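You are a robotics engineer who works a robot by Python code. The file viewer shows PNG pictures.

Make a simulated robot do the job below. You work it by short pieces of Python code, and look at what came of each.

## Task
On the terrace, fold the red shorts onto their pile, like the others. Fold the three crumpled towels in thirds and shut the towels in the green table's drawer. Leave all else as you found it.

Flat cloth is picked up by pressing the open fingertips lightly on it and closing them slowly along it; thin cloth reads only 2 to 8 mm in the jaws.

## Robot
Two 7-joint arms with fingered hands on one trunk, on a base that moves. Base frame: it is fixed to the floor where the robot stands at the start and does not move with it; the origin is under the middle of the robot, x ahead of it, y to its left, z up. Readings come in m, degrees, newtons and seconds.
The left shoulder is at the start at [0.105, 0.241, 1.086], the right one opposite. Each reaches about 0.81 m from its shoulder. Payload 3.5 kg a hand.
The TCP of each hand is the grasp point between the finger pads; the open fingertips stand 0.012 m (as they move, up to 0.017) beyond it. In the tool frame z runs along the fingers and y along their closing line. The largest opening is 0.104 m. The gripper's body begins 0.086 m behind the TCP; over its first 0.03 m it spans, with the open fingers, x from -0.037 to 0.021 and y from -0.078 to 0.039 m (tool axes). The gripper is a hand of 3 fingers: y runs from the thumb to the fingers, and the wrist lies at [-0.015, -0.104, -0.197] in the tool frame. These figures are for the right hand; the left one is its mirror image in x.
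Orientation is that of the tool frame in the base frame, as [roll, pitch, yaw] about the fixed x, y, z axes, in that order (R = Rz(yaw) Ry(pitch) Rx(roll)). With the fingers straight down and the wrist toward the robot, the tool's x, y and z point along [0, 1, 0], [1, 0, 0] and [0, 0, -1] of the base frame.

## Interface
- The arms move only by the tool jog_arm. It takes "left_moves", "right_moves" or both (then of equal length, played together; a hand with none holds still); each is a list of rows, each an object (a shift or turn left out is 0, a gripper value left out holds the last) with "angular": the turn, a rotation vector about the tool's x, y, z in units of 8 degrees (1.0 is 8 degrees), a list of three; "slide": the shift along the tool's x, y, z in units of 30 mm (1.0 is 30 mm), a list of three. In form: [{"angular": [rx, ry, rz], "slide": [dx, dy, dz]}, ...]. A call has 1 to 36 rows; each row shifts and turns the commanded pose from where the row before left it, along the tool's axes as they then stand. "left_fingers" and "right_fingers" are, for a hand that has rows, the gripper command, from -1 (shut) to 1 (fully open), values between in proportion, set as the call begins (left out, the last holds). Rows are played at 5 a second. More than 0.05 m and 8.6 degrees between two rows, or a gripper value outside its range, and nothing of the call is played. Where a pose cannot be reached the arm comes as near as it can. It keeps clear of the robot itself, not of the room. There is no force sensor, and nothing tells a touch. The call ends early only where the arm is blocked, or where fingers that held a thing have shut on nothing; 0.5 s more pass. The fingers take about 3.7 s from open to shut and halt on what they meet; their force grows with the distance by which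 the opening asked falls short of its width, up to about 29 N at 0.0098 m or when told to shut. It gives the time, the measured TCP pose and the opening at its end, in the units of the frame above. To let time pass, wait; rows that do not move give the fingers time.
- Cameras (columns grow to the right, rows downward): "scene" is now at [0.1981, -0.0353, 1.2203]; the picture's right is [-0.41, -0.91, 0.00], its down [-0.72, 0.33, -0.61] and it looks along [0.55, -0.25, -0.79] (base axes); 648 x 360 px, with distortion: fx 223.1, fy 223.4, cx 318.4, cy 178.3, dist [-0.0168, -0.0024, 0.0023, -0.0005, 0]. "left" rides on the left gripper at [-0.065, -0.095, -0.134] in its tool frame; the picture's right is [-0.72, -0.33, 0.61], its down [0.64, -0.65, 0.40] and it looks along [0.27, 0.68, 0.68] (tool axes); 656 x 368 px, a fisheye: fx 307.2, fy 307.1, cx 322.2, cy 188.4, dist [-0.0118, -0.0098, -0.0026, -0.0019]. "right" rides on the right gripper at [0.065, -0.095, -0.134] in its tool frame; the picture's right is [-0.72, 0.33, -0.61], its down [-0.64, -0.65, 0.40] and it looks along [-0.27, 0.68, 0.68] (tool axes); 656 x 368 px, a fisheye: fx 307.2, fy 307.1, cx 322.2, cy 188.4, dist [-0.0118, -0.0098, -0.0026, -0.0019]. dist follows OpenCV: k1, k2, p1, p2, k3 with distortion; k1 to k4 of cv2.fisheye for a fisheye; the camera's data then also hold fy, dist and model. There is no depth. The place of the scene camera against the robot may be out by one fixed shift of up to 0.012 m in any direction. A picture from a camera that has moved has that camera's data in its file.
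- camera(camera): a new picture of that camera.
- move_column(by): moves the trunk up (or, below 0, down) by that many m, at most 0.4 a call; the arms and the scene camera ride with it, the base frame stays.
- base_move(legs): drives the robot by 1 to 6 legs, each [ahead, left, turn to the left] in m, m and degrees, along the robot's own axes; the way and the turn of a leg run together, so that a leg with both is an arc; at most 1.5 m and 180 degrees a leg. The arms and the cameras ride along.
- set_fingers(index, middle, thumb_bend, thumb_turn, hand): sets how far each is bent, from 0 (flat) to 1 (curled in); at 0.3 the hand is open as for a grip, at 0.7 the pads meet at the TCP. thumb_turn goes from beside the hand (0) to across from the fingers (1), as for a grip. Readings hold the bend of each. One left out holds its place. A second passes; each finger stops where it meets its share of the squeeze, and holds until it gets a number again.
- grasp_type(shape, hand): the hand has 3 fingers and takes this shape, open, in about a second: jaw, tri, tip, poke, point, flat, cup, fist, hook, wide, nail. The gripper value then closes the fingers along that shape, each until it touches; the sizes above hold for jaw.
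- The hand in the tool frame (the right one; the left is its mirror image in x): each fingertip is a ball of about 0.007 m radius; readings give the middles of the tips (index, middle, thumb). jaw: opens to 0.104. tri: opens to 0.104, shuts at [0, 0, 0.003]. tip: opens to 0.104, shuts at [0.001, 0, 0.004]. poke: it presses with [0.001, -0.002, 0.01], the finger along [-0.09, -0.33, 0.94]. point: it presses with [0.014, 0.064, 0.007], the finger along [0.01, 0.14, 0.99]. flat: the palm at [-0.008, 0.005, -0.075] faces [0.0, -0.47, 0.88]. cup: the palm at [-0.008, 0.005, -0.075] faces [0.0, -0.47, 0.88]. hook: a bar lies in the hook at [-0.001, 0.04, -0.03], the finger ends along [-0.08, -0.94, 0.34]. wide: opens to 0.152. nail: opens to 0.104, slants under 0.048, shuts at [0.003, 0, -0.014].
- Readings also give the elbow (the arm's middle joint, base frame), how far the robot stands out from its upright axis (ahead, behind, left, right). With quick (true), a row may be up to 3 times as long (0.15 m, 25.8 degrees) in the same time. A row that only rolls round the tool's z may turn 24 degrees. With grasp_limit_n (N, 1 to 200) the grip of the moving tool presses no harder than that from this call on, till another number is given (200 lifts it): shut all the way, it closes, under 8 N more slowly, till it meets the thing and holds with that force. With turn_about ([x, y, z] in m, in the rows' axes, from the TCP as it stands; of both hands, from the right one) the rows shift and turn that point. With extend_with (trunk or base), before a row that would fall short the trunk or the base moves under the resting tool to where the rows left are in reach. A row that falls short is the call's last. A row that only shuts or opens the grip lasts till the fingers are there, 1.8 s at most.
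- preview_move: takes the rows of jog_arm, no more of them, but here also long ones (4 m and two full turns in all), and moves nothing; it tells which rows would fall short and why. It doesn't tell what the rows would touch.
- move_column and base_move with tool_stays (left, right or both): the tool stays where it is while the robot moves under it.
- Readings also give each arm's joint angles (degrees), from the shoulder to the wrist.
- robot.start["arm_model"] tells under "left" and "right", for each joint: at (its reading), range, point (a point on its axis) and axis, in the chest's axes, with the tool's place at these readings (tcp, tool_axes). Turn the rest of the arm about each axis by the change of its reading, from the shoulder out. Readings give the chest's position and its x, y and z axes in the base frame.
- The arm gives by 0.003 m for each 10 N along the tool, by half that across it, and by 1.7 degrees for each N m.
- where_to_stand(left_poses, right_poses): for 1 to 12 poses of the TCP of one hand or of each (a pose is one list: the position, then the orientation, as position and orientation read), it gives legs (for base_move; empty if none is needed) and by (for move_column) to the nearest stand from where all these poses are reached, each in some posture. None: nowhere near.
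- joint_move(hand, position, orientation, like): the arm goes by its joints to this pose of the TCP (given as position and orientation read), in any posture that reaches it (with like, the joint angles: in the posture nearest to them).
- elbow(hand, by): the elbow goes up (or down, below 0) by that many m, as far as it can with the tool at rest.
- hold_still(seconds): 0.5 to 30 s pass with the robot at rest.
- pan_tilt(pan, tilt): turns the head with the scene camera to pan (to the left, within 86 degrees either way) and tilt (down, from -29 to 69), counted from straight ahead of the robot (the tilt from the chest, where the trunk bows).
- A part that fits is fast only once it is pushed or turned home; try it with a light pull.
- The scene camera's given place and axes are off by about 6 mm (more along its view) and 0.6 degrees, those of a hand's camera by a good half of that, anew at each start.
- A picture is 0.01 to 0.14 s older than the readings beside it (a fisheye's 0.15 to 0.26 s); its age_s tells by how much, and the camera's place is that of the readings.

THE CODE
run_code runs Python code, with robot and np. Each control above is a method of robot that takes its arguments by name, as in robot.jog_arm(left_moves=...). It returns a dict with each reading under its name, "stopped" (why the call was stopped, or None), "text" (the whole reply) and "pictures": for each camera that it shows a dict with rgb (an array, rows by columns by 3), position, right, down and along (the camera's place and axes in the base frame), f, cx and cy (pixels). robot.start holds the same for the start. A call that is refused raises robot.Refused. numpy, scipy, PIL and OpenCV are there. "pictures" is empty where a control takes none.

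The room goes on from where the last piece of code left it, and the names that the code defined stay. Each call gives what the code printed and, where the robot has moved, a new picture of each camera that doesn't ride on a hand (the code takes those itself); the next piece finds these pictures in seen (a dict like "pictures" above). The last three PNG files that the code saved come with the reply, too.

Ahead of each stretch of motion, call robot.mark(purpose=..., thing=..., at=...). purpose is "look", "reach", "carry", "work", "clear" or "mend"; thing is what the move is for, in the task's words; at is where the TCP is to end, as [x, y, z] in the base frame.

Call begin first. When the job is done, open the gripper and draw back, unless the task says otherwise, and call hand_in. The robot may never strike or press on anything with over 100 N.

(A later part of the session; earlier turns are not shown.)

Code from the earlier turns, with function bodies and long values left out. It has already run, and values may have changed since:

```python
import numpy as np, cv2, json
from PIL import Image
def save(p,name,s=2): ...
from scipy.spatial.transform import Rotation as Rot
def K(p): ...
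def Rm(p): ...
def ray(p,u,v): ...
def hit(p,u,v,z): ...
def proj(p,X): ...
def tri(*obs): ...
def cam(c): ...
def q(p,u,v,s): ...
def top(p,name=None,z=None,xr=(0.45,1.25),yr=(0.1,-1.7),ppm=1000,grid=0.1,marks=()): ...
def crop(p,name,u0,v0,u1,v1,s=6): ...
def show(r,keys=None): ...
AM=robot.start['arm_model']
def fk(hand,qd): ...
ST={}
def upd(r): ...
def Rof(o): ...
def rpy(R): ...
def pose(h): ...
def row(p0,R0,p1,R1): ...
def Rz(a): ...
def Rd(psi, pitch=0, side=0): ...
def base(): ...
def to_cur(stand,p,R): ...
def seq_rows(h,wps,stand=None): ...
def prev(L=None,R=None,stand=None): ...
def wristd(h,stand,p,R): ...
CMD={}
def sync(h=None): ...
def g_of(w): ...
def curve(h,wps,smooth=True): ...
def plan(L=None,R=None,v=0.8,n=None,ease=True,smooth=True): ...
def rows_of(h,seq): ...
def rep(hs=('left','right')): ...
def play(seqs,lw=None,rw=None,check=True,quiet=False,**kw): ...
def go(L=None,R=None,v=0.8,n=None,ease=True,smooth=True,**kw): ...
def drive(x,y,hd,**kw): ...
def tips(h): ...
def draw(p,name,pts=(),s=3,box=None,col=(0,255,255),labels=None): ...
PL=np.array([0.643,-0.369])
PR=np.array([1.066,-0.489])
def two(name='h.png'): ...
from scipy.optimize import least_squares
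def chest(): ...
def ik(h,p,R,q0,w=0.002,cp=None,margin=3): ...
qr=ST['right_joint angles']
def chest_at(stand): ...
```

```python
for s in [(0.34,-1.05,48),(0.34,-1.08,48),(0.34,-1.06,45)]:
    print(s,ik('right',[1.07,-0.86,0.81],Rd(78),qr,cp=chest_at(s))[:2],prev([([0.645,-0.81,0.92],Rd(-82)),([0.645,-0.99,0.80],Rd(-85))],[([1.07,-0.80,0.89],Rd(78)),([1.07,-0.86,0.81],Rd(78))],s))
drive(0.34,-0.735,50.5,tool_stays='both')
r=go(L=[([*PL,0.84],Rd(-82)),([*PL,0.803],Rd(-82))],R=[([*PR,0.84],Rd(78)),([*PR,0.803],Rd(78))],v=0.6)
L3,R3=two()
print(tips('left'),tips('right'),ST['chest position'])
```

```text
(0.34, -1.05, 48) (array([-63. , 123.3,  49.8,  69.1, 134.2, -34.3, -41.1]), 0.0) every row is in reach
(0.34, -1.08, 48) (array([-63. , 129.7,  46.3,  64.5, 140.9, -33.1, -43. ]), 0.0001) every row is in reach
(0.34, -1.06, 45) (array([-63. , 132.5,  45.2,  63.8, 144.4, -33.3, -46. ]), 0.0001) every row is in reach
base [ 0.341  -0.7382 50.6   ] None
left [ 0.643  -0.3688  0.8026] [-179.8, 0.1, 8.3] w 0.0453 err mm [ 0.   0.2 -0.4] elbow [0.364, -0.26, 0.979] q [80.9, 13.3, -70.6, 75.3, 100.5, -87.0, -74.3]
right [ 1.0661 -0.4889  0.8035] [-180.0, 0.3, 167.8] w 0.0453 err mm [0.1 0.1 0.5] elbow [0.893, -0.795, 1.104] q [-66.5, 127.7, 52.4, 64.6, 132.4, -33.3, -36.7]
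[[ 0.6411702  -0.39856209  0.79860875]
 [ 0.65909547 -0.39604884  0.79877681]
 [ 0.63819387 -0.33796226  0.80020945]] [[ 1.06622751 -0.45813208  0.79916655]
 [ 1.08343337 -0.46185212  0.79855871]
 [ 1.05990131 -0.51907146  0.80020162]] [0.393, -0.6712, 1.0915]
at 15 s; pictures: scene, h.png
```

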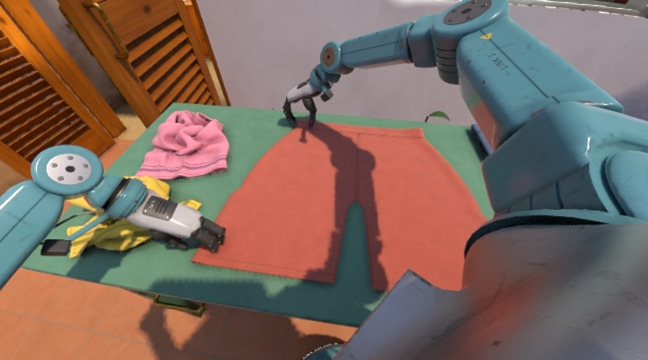

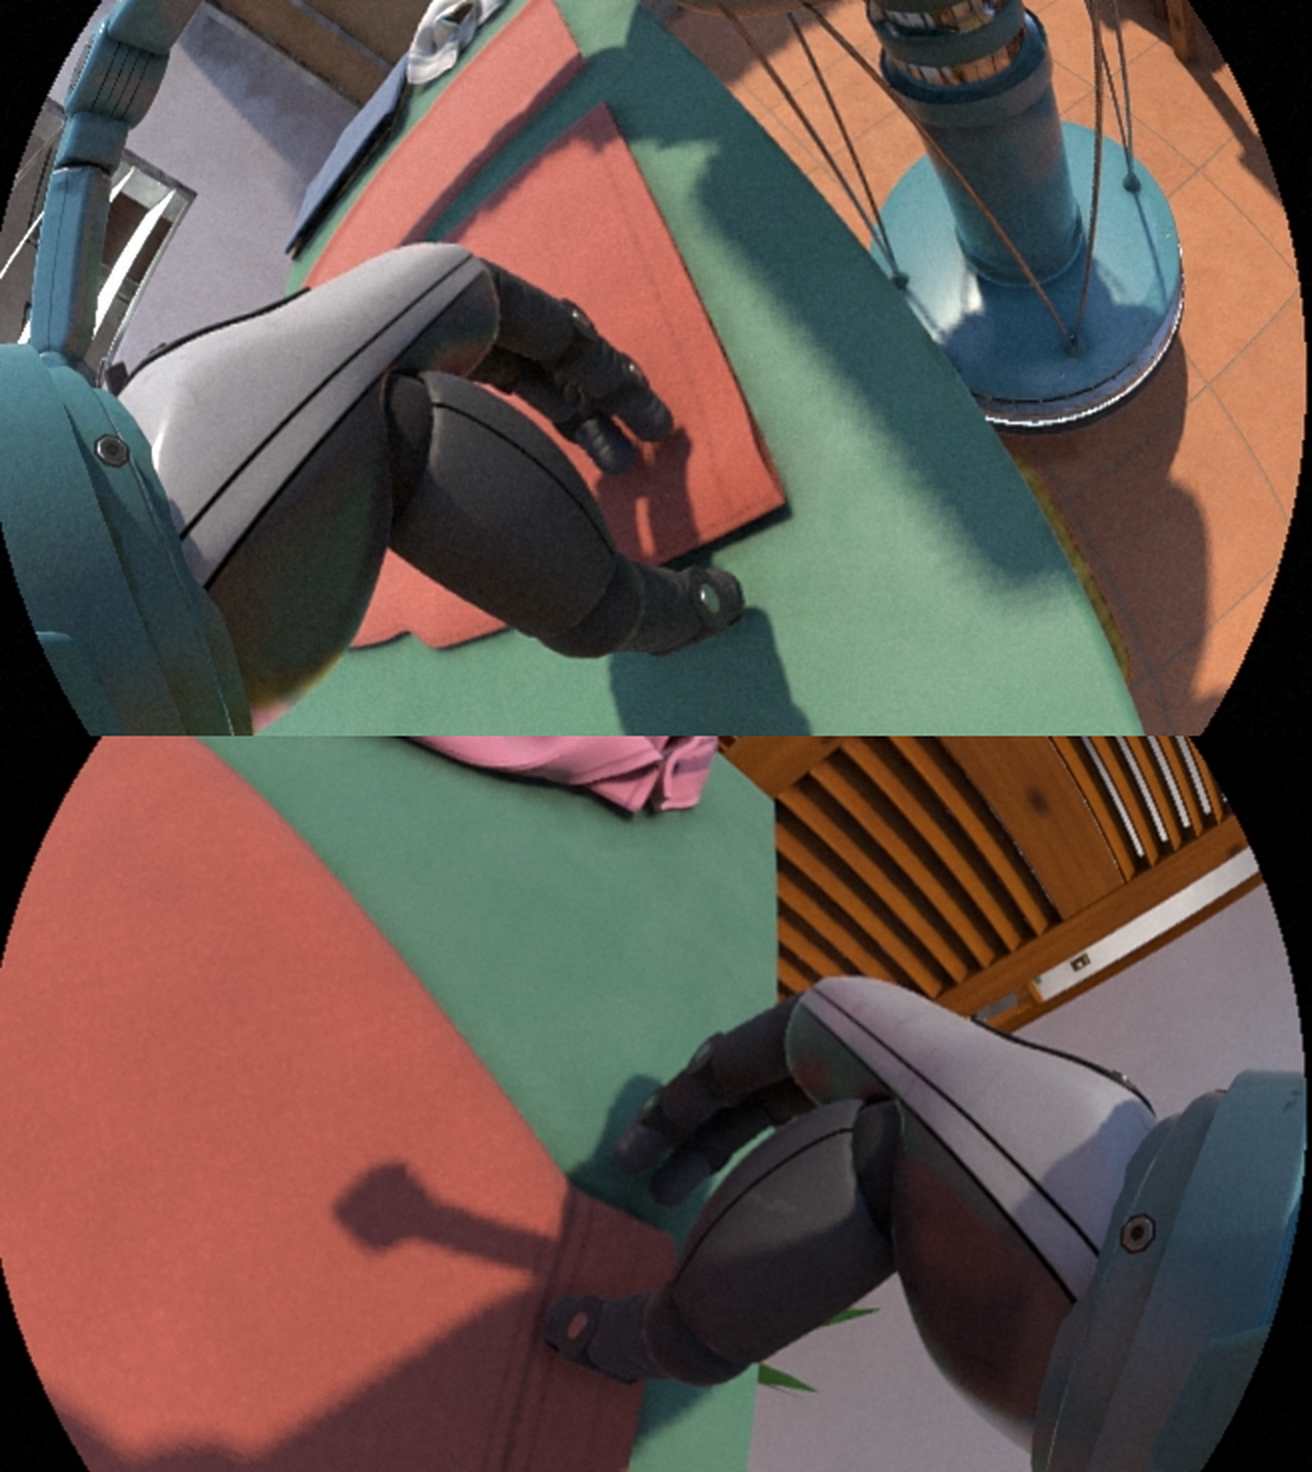

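```python
def touch(hs,zs,thr=0.0011):
    done=set()
    for z in zs:
        s={h:[(np.r_[CMD[h][0][:2],z],CMD[h][1])] for h in hs if h not in done}
        if not s: break
        play(s,quiet=True,check=False)
        for h in s:
            p,R=pose(h); e=p-CMD[h][0]; print(h,z,'err',(e*1000).round(1),'rot',np.degrees(Rot.from_matrix(CMD[h][1].T@R).as_rotvec()).round(1),ST[h+'_bend'],ST[h+'_gripper_width'])
            if e[2]>thr: done.add(h)
    return done
print(touch(['left','right'],[0.797,0.794,0.791,0.788]))
L3,R3=two()
```

```text
left 0.797 err [ 0.1  0.2 -0.2] rot [ 0.2 -0.1 -0.3] [0.52, 0.52, 0.53, 1.0] 0.0453
right 0.797 err [0.1 0.5 0.1] rot [ 0.1 -0.2  0.2] [0.52, 0.53, 0.52, 1.0] 0.0453
left 0.794 err [0.  0.2 0.4] rot [ 0.2 -0.1 -0.3] [0.53, 0.52, 0.53, 1.0] 0.0453
right 0.794 err [-0.1  0.4  0.7] rot [ 0.1 -0.2  0.2] [0.52, 0.53, 0.52, 1.0] 0.0453
left 0.791 err [ 0.  -0.2  2.3] rot [ 0.   0.1 -0.3] [0.53, 0.53, 0.53, 1.0] 0.0458
right 0.791 err [-0.2  0.6  2.4] rot [ 0.2 -0.3  0.2] [0.52, 0.53, 0.52, 1.0] 0.0455
{'right', 'left'}
at 17 s; pictures: scene, h.png
```

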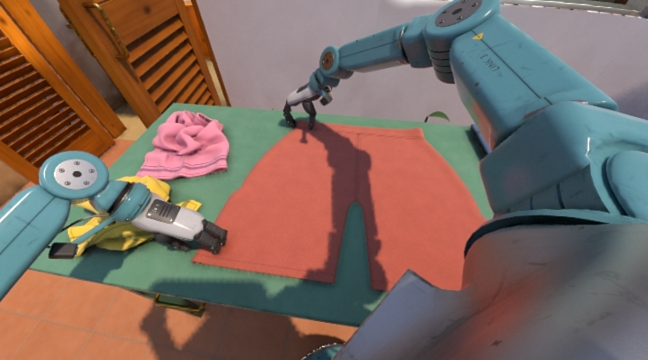

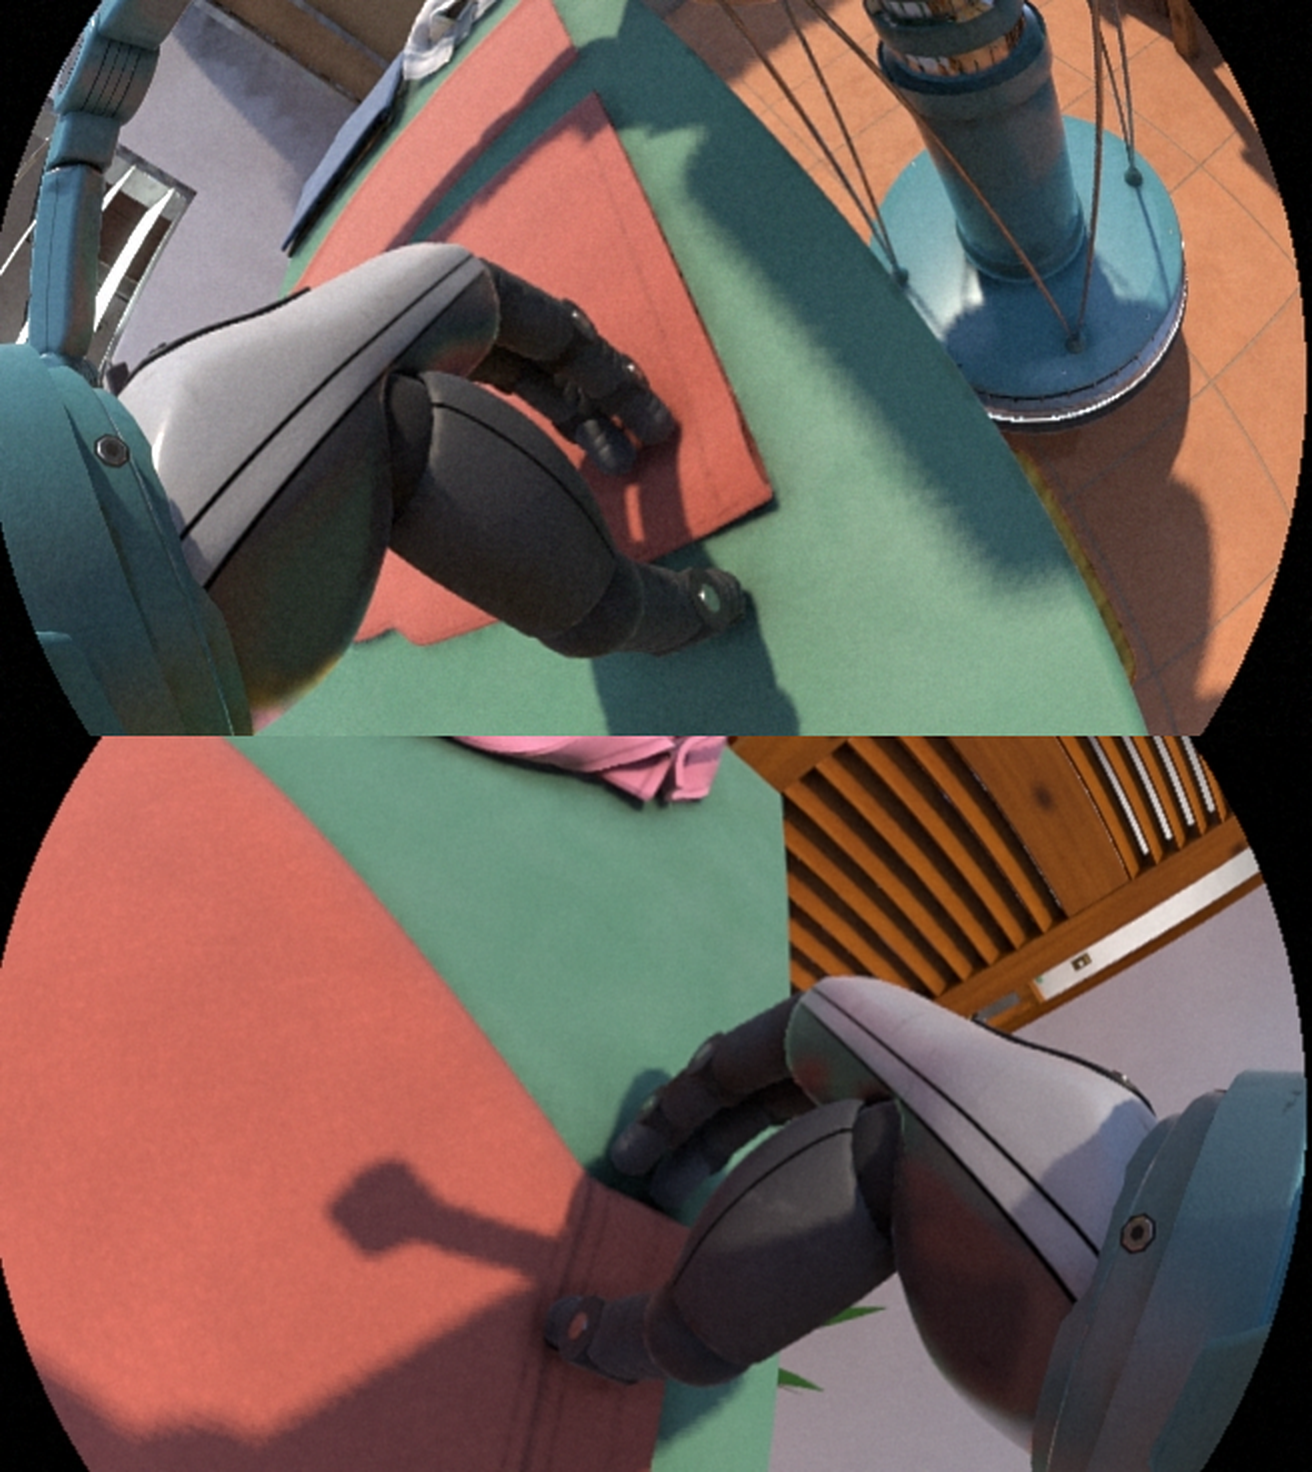

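```python
ZT=0.782; ZC=0.794
robot.mark(purpose='work',thing='red shorts (fold left leg onto right)',at=[1.07,-0.86,0.81])
def hold(hs,n,dz=0,**kw):
    return play({h:[(CMD[h][0]+[0,0,dz],CMD[h][1])]*n for h in hs},check=False,**kw)
hold(['left','right'],9,dz=0.001,lw=0,rw=0)
L4,R4=two('h0.png')
print(ST['left_bend'],ST['right_bend'],ST['left_fingertips'],ST['right_fingertips'])
```

```text
left [ 0.6429 -0.3687  0.7936] [-179.8, -0.1, 8.3] w 0.0 err mm [-0.1  0.3  1.6] elbow [0.364, -0.262, 0.975] q [80.0, 13.1, -71.0, 74.6, 99.8, -86.4, -75.3]
right [ 1.0649 -0.4891  0.7941] [-179.8, 0.2, 167.8] w 0.0026 err mm [-1.1 -0.1  2.1] elbow [0.893, -0.787, 1.107] q [-65.7, 129.5, 47.4, 63.7, 139.1, -31.1, -40.7]
[0.7, 0.72, 0.7, 1.0] [0.72, 0.72, 0.63, 1.0] [[-0.0065, 0.0019, 0.0036], [0.0116, 0.0008, 0.0039], [0.0013, -0.0038, 0.0026]] [[0.0055, -0.0006, 0.003], [-0.0101, 0.0007, 0.0019], [0.0011, -0.0158, 0.0029]]
at 19 s; pictures: scene, h0.png
```

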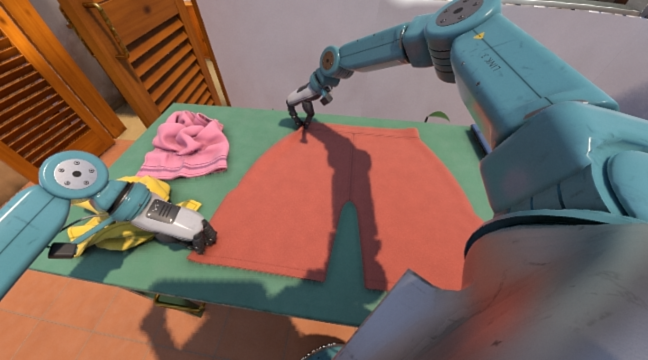

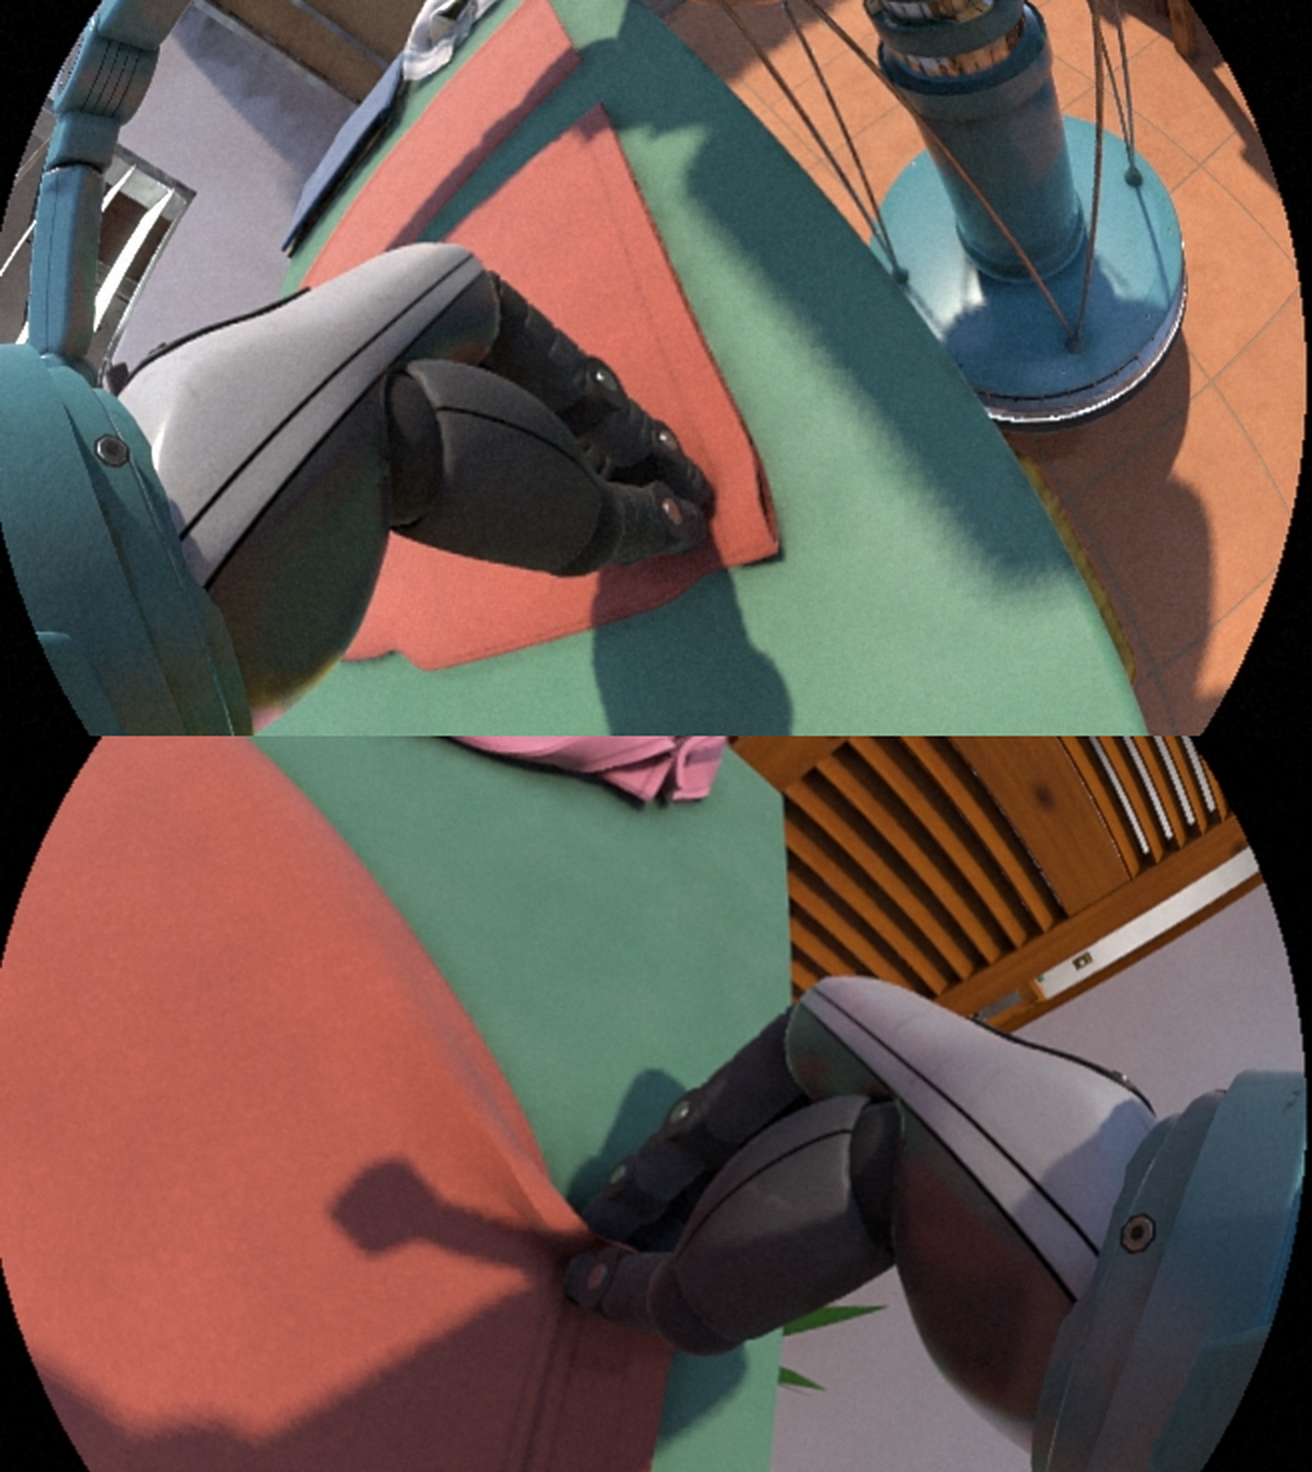

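```python
for uv in [(781,552),(700,582),(640,612),(440,668)]: print(hit(*q(L4,*uv,2),0.786))
e=hit(*q(L4,660,603,2),0.786); PL=np.array([0.643,e[1]-0.036]); print(PL)
robot.mark(purpose='mend',thing='red shorts (left hem corner, regrip)',at=[*PL,0.792])
go(L=[([0.643,-0.369,0.803],Rd(-82,1))],n=1,quiet=True)
go(L=[([*PL,0.805],Rd(-84,3))],n=7,lw=0.046,quiet=True)
go(L=[([*PL,0.792],Rd(-84,3))],n=2)
print(tips('left'))
L5=cam('left'); save(L5,'a.png')
```

```text
[ 0.61725572 -0.33767133  0.786     ]
[ 0.64248843 -0.34075219  0.786     ]
[ 0.66440903 -0.34049894  0.786     ]
[ 0.76613687 -0.35175008  0.786     ]
[ 0.643     -0.3763624]
left [ 0.6424 -0.3764  0.7936] [177.1, 0.0, 6.1] w 0.046 err mm [-0.6 -0.   1.6] elbow [0.367, -0.266, 0.97] q [78.9, 12.2, -69.7, 72.7, 101.7, -87.9, -78.5]
[[ 0.63962709 -0.40691635  0.79141747]
 [ 0.65599337 -0.40478589  0.79099774]
 [ 0.63870266 -0.34462624  0.78857526]]
at 22 s; pictures: scene, a.png
```

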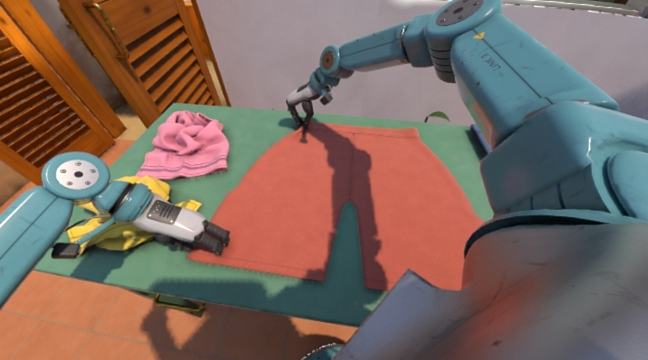

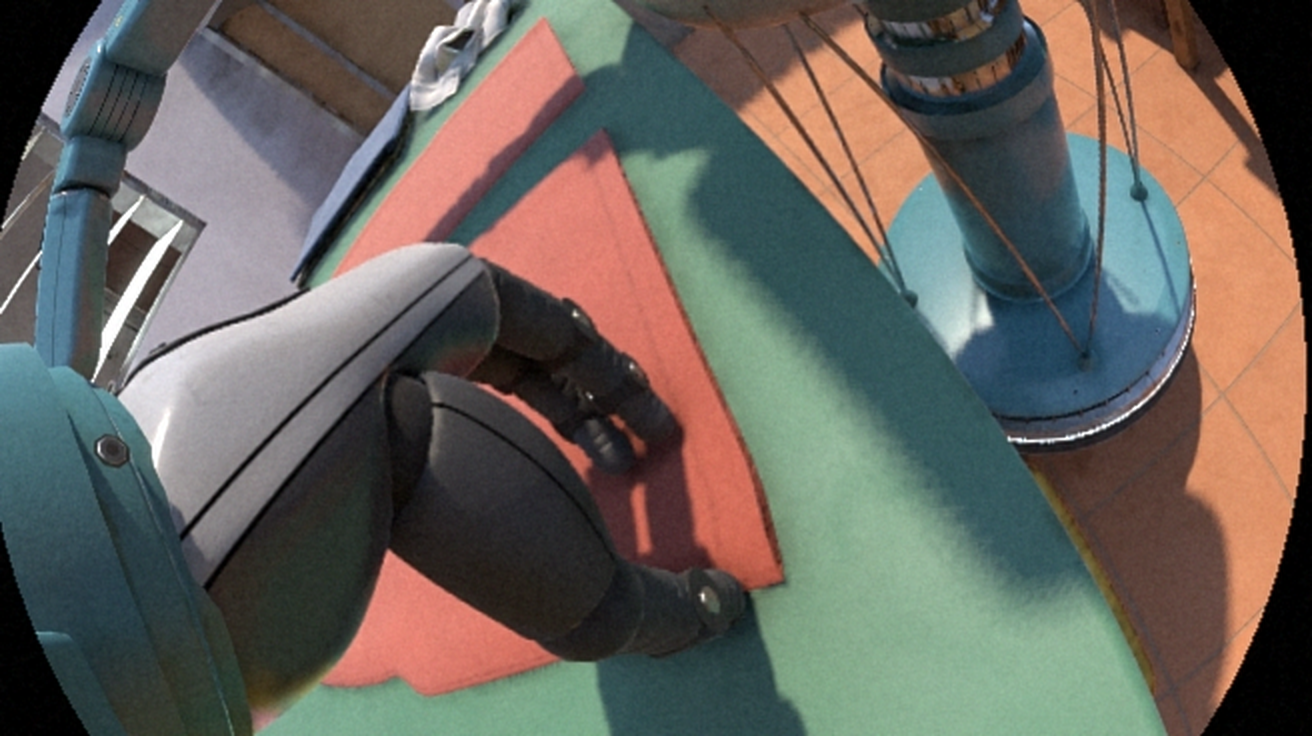

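```python
play({'left':[(np.r_[PL,0.791],Rd(-84,2))]*10},lw=0,check=False)
print(ST['left_bend'],ST['left_fingertips'])
L5=cam('left'); save(L5,'a.png')
```

```text
left [ 0.6436 -0.3771  0.7943] [177.8, -0.3, 6.1] w 0.0 err mm [ 0.6 -0.7  3.3] elbow [0.367, -0.266, 0.971] q [79.1, 12.1, -69.9, 73.3, 101.1, -87.6, -77.9]
[0.67, 0.7, 0.7, 1.0] [[-0.0073, 0.0037, 0.0041], [0.0108, 0.007, 0.0043], [-0.0002, -0.0101, 0.0036]]
at 25 s; pictures: scene, a.png
```

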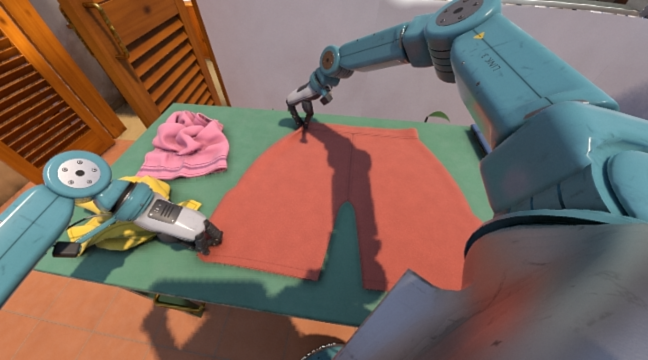

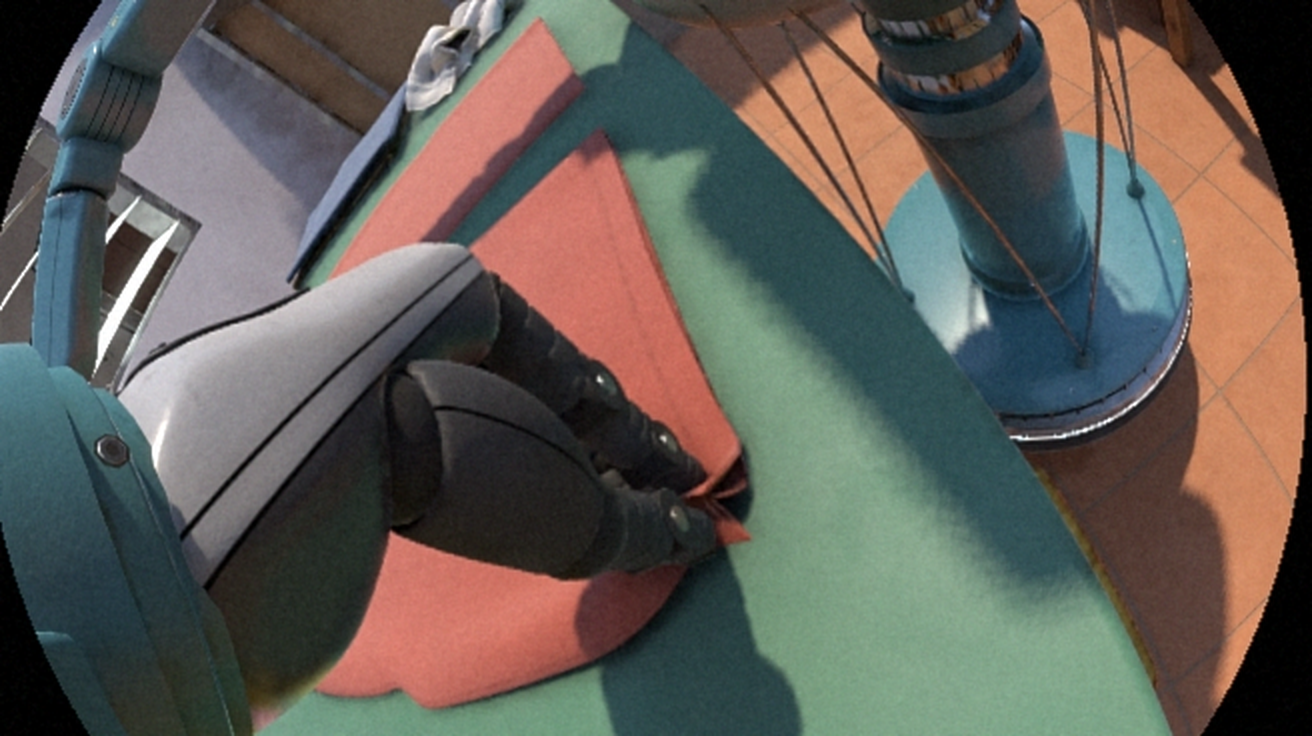

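```python
robot.mark(purpose='work',thing='red shorts (fold left leg onto right)',at=[1.07,-0.85,0.81])
def gap(h):
    t=np.array(ST[h+'_fingertips']); return round(float((t[0,1]+t[1,1])/2-t[2,1]),4)
r=go(L=[([0.643,-0.405,0.835],Rd(-84,1)),([0.643,-0.53,0.915],Rd(-84))],R=[([1.066,-0.503,0.82],Rd(78)),([1.066,-0.56,0.885],Rd(78))],v=0.5)
print(gap('left'),gap('right'))
S6=cam('scene'); save(S6,'s.png',3); L6,R6=two()
top(S6,'t.png',xr=(0.5,1.2),yr=(-0.25,-1.15),ppm=1500,grid=0.05)
```

```text
left [ 0.6435 -0.5293  0.9153] [180.0, -0.1, 6.2] w 0.0 err mm [0.5 0.7 0.3] elbow [0.42, -0.286, 1.022] q [89.4, 1.9, -69.8, 94.8, 102.5, -83.5, -43.2]
right [ 1.066  -0.5596  0.8842] [-179.8, 0.2, 167.8] w 0.0 err mm [ 0.   0.4 -0.8] elbow [0.881, -0.87, 1.15] q [-43.5, 116.0, 39.7, 77.3, 128.9, -41.2, -34.2]
0.0138 0.0122
at 28 s; pictures: scene, s.png, h.png, t.png
```

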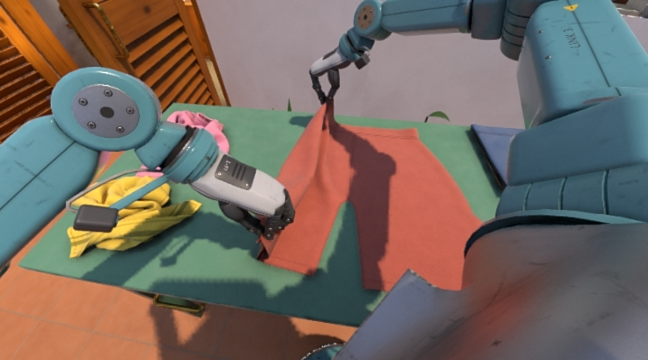

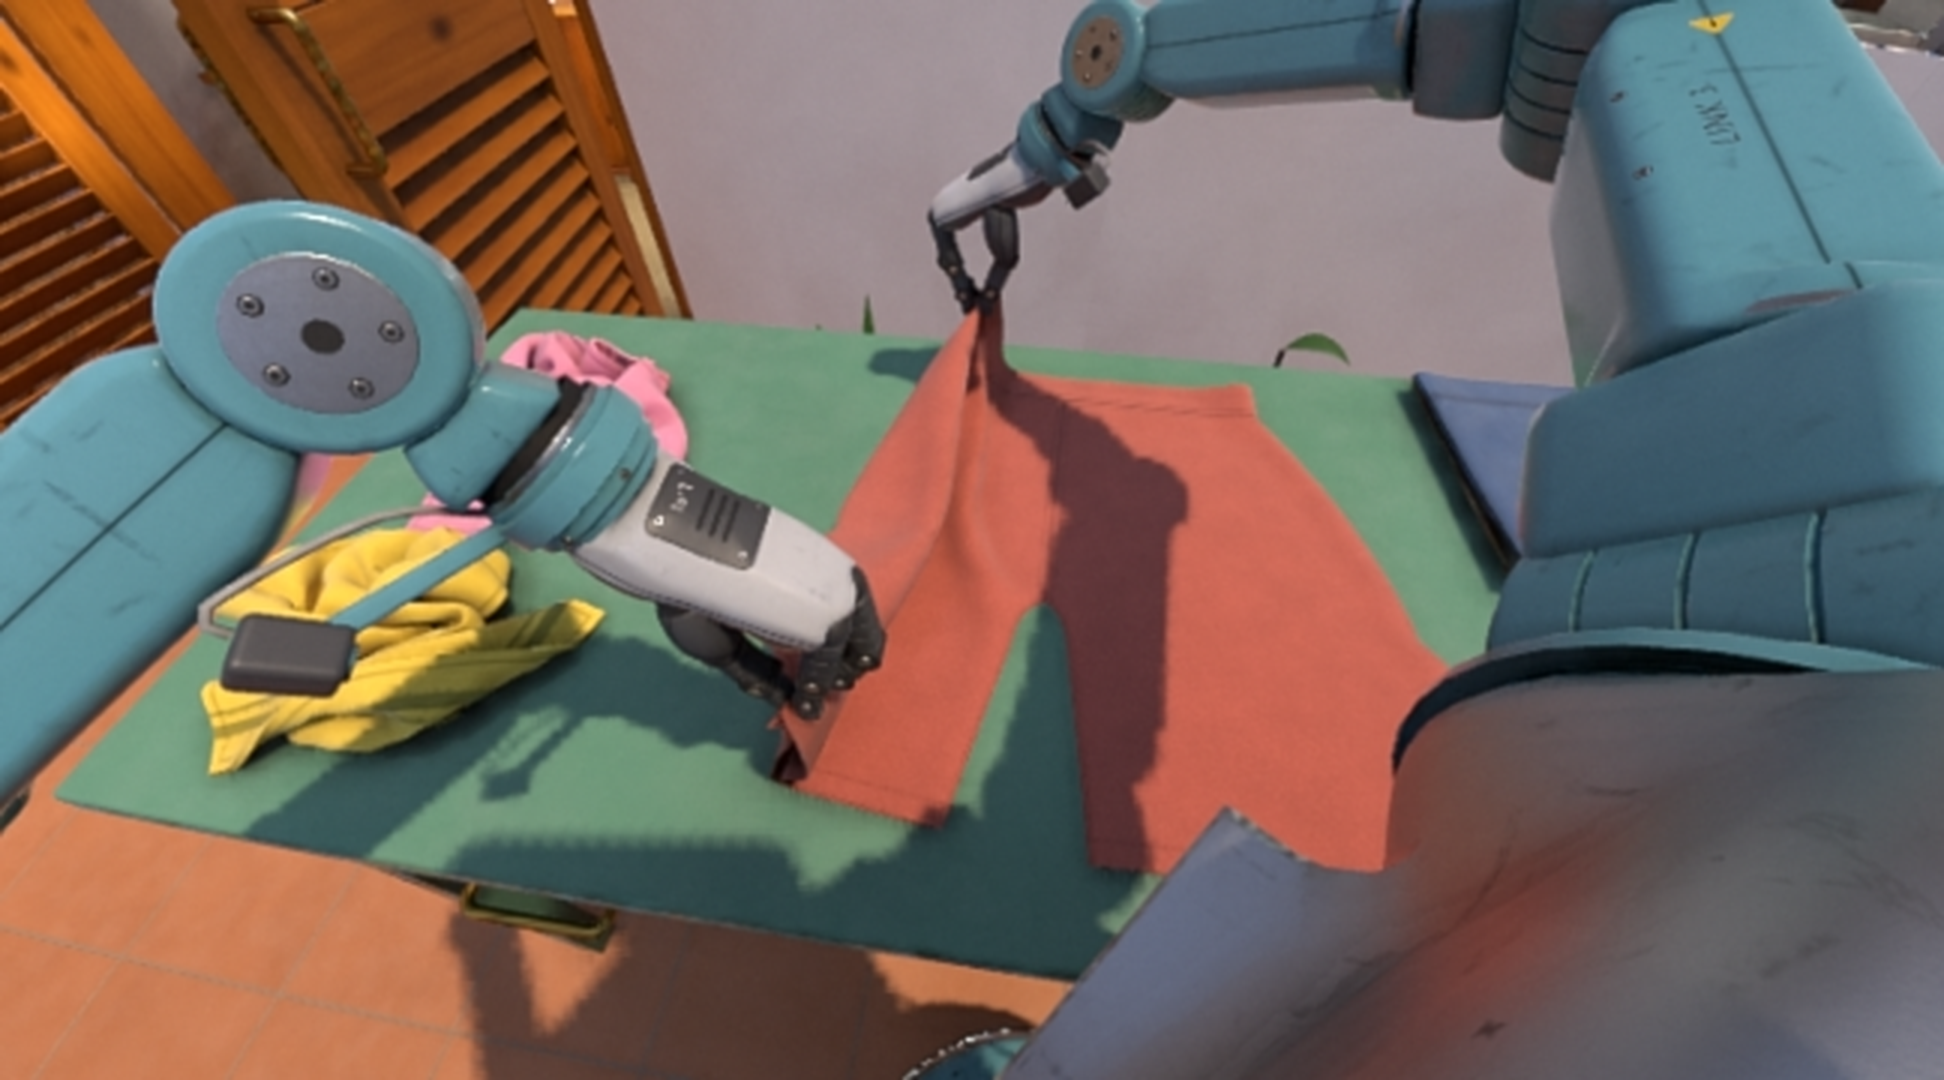

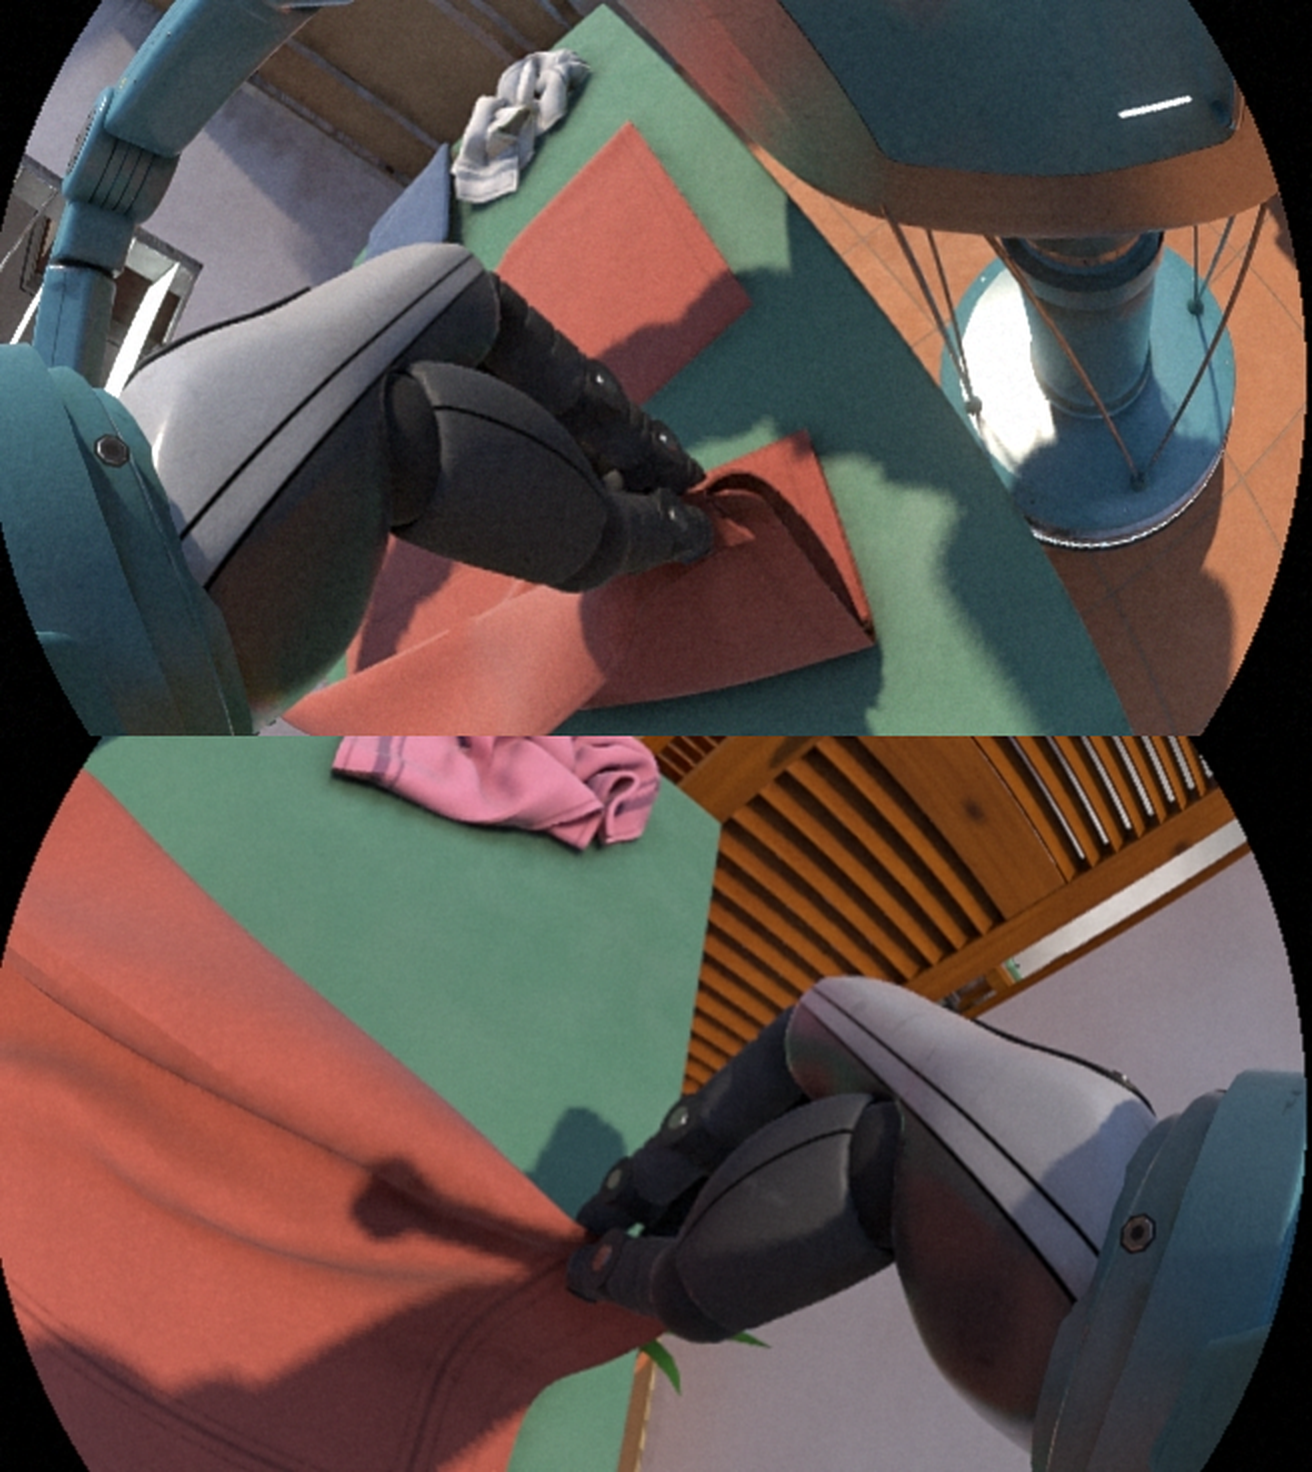

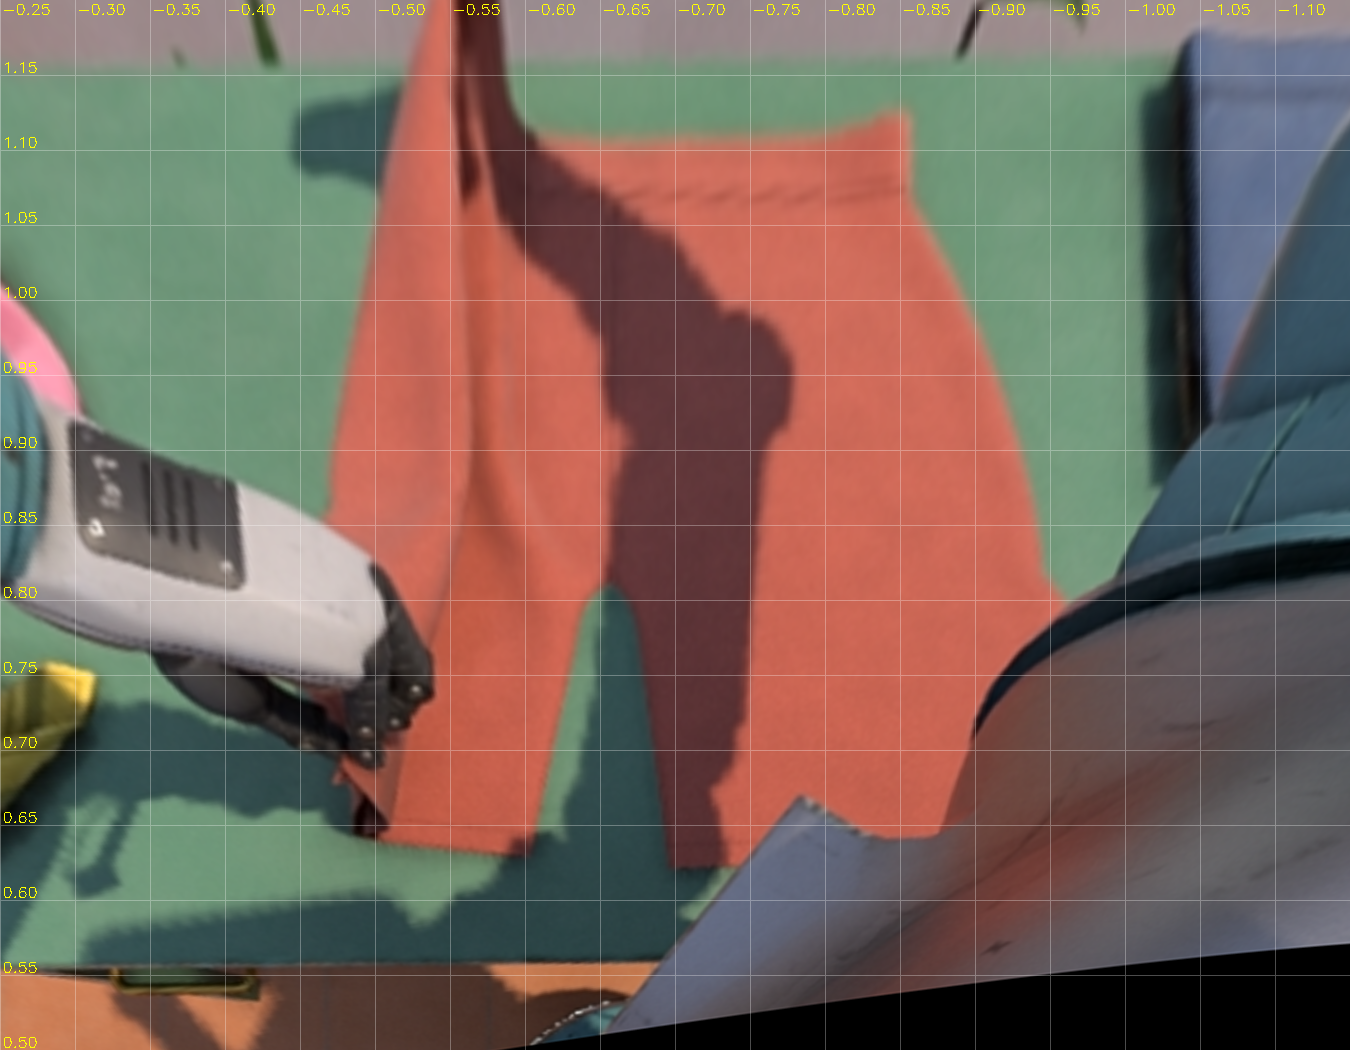

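```python
print('right hem corner',hit(*q(L6,630,121,2),0.788),'inner',hit(*q(L6,751,303,2),0.786))
b=base(); drive(0.341,b[1]-0.225,b[2]); rep(); print(gap('left'),gap('right'))
S7=cam('scene'); save(S7,'s.png',3); L7,R7=two()
```

```text
right hem corner [ 0.6270418  -0.97038341  0.788     ] inner [ 0.61852962 -0.68965398  0.786     ]
base [ 0.3369 -0.9622 50.7   ] None
left [ 0.6424 -0.7553  0.9149] [179.9, -0.1, 6.2] w 0.0 err mm [0. 0. 0.] elbow [0.419, -0.512, 1.022] q [89.2, 2.0, -69.8, 94.9, 102.4, -83.4, -43.2]
right [ 1.0655 -0.7854  0.8853] [-180.0, 0.2, 167.8] w 0.0 err mm [0. 0. 0.] elbow [0.881, -1.096, 1.15] q [-43.4, 116.0, 39.7, 77.4, 128.8, -41.1, -34.2]
0.0138 0.0123
at 31 s; pictures: scene, s.png, h.png
```

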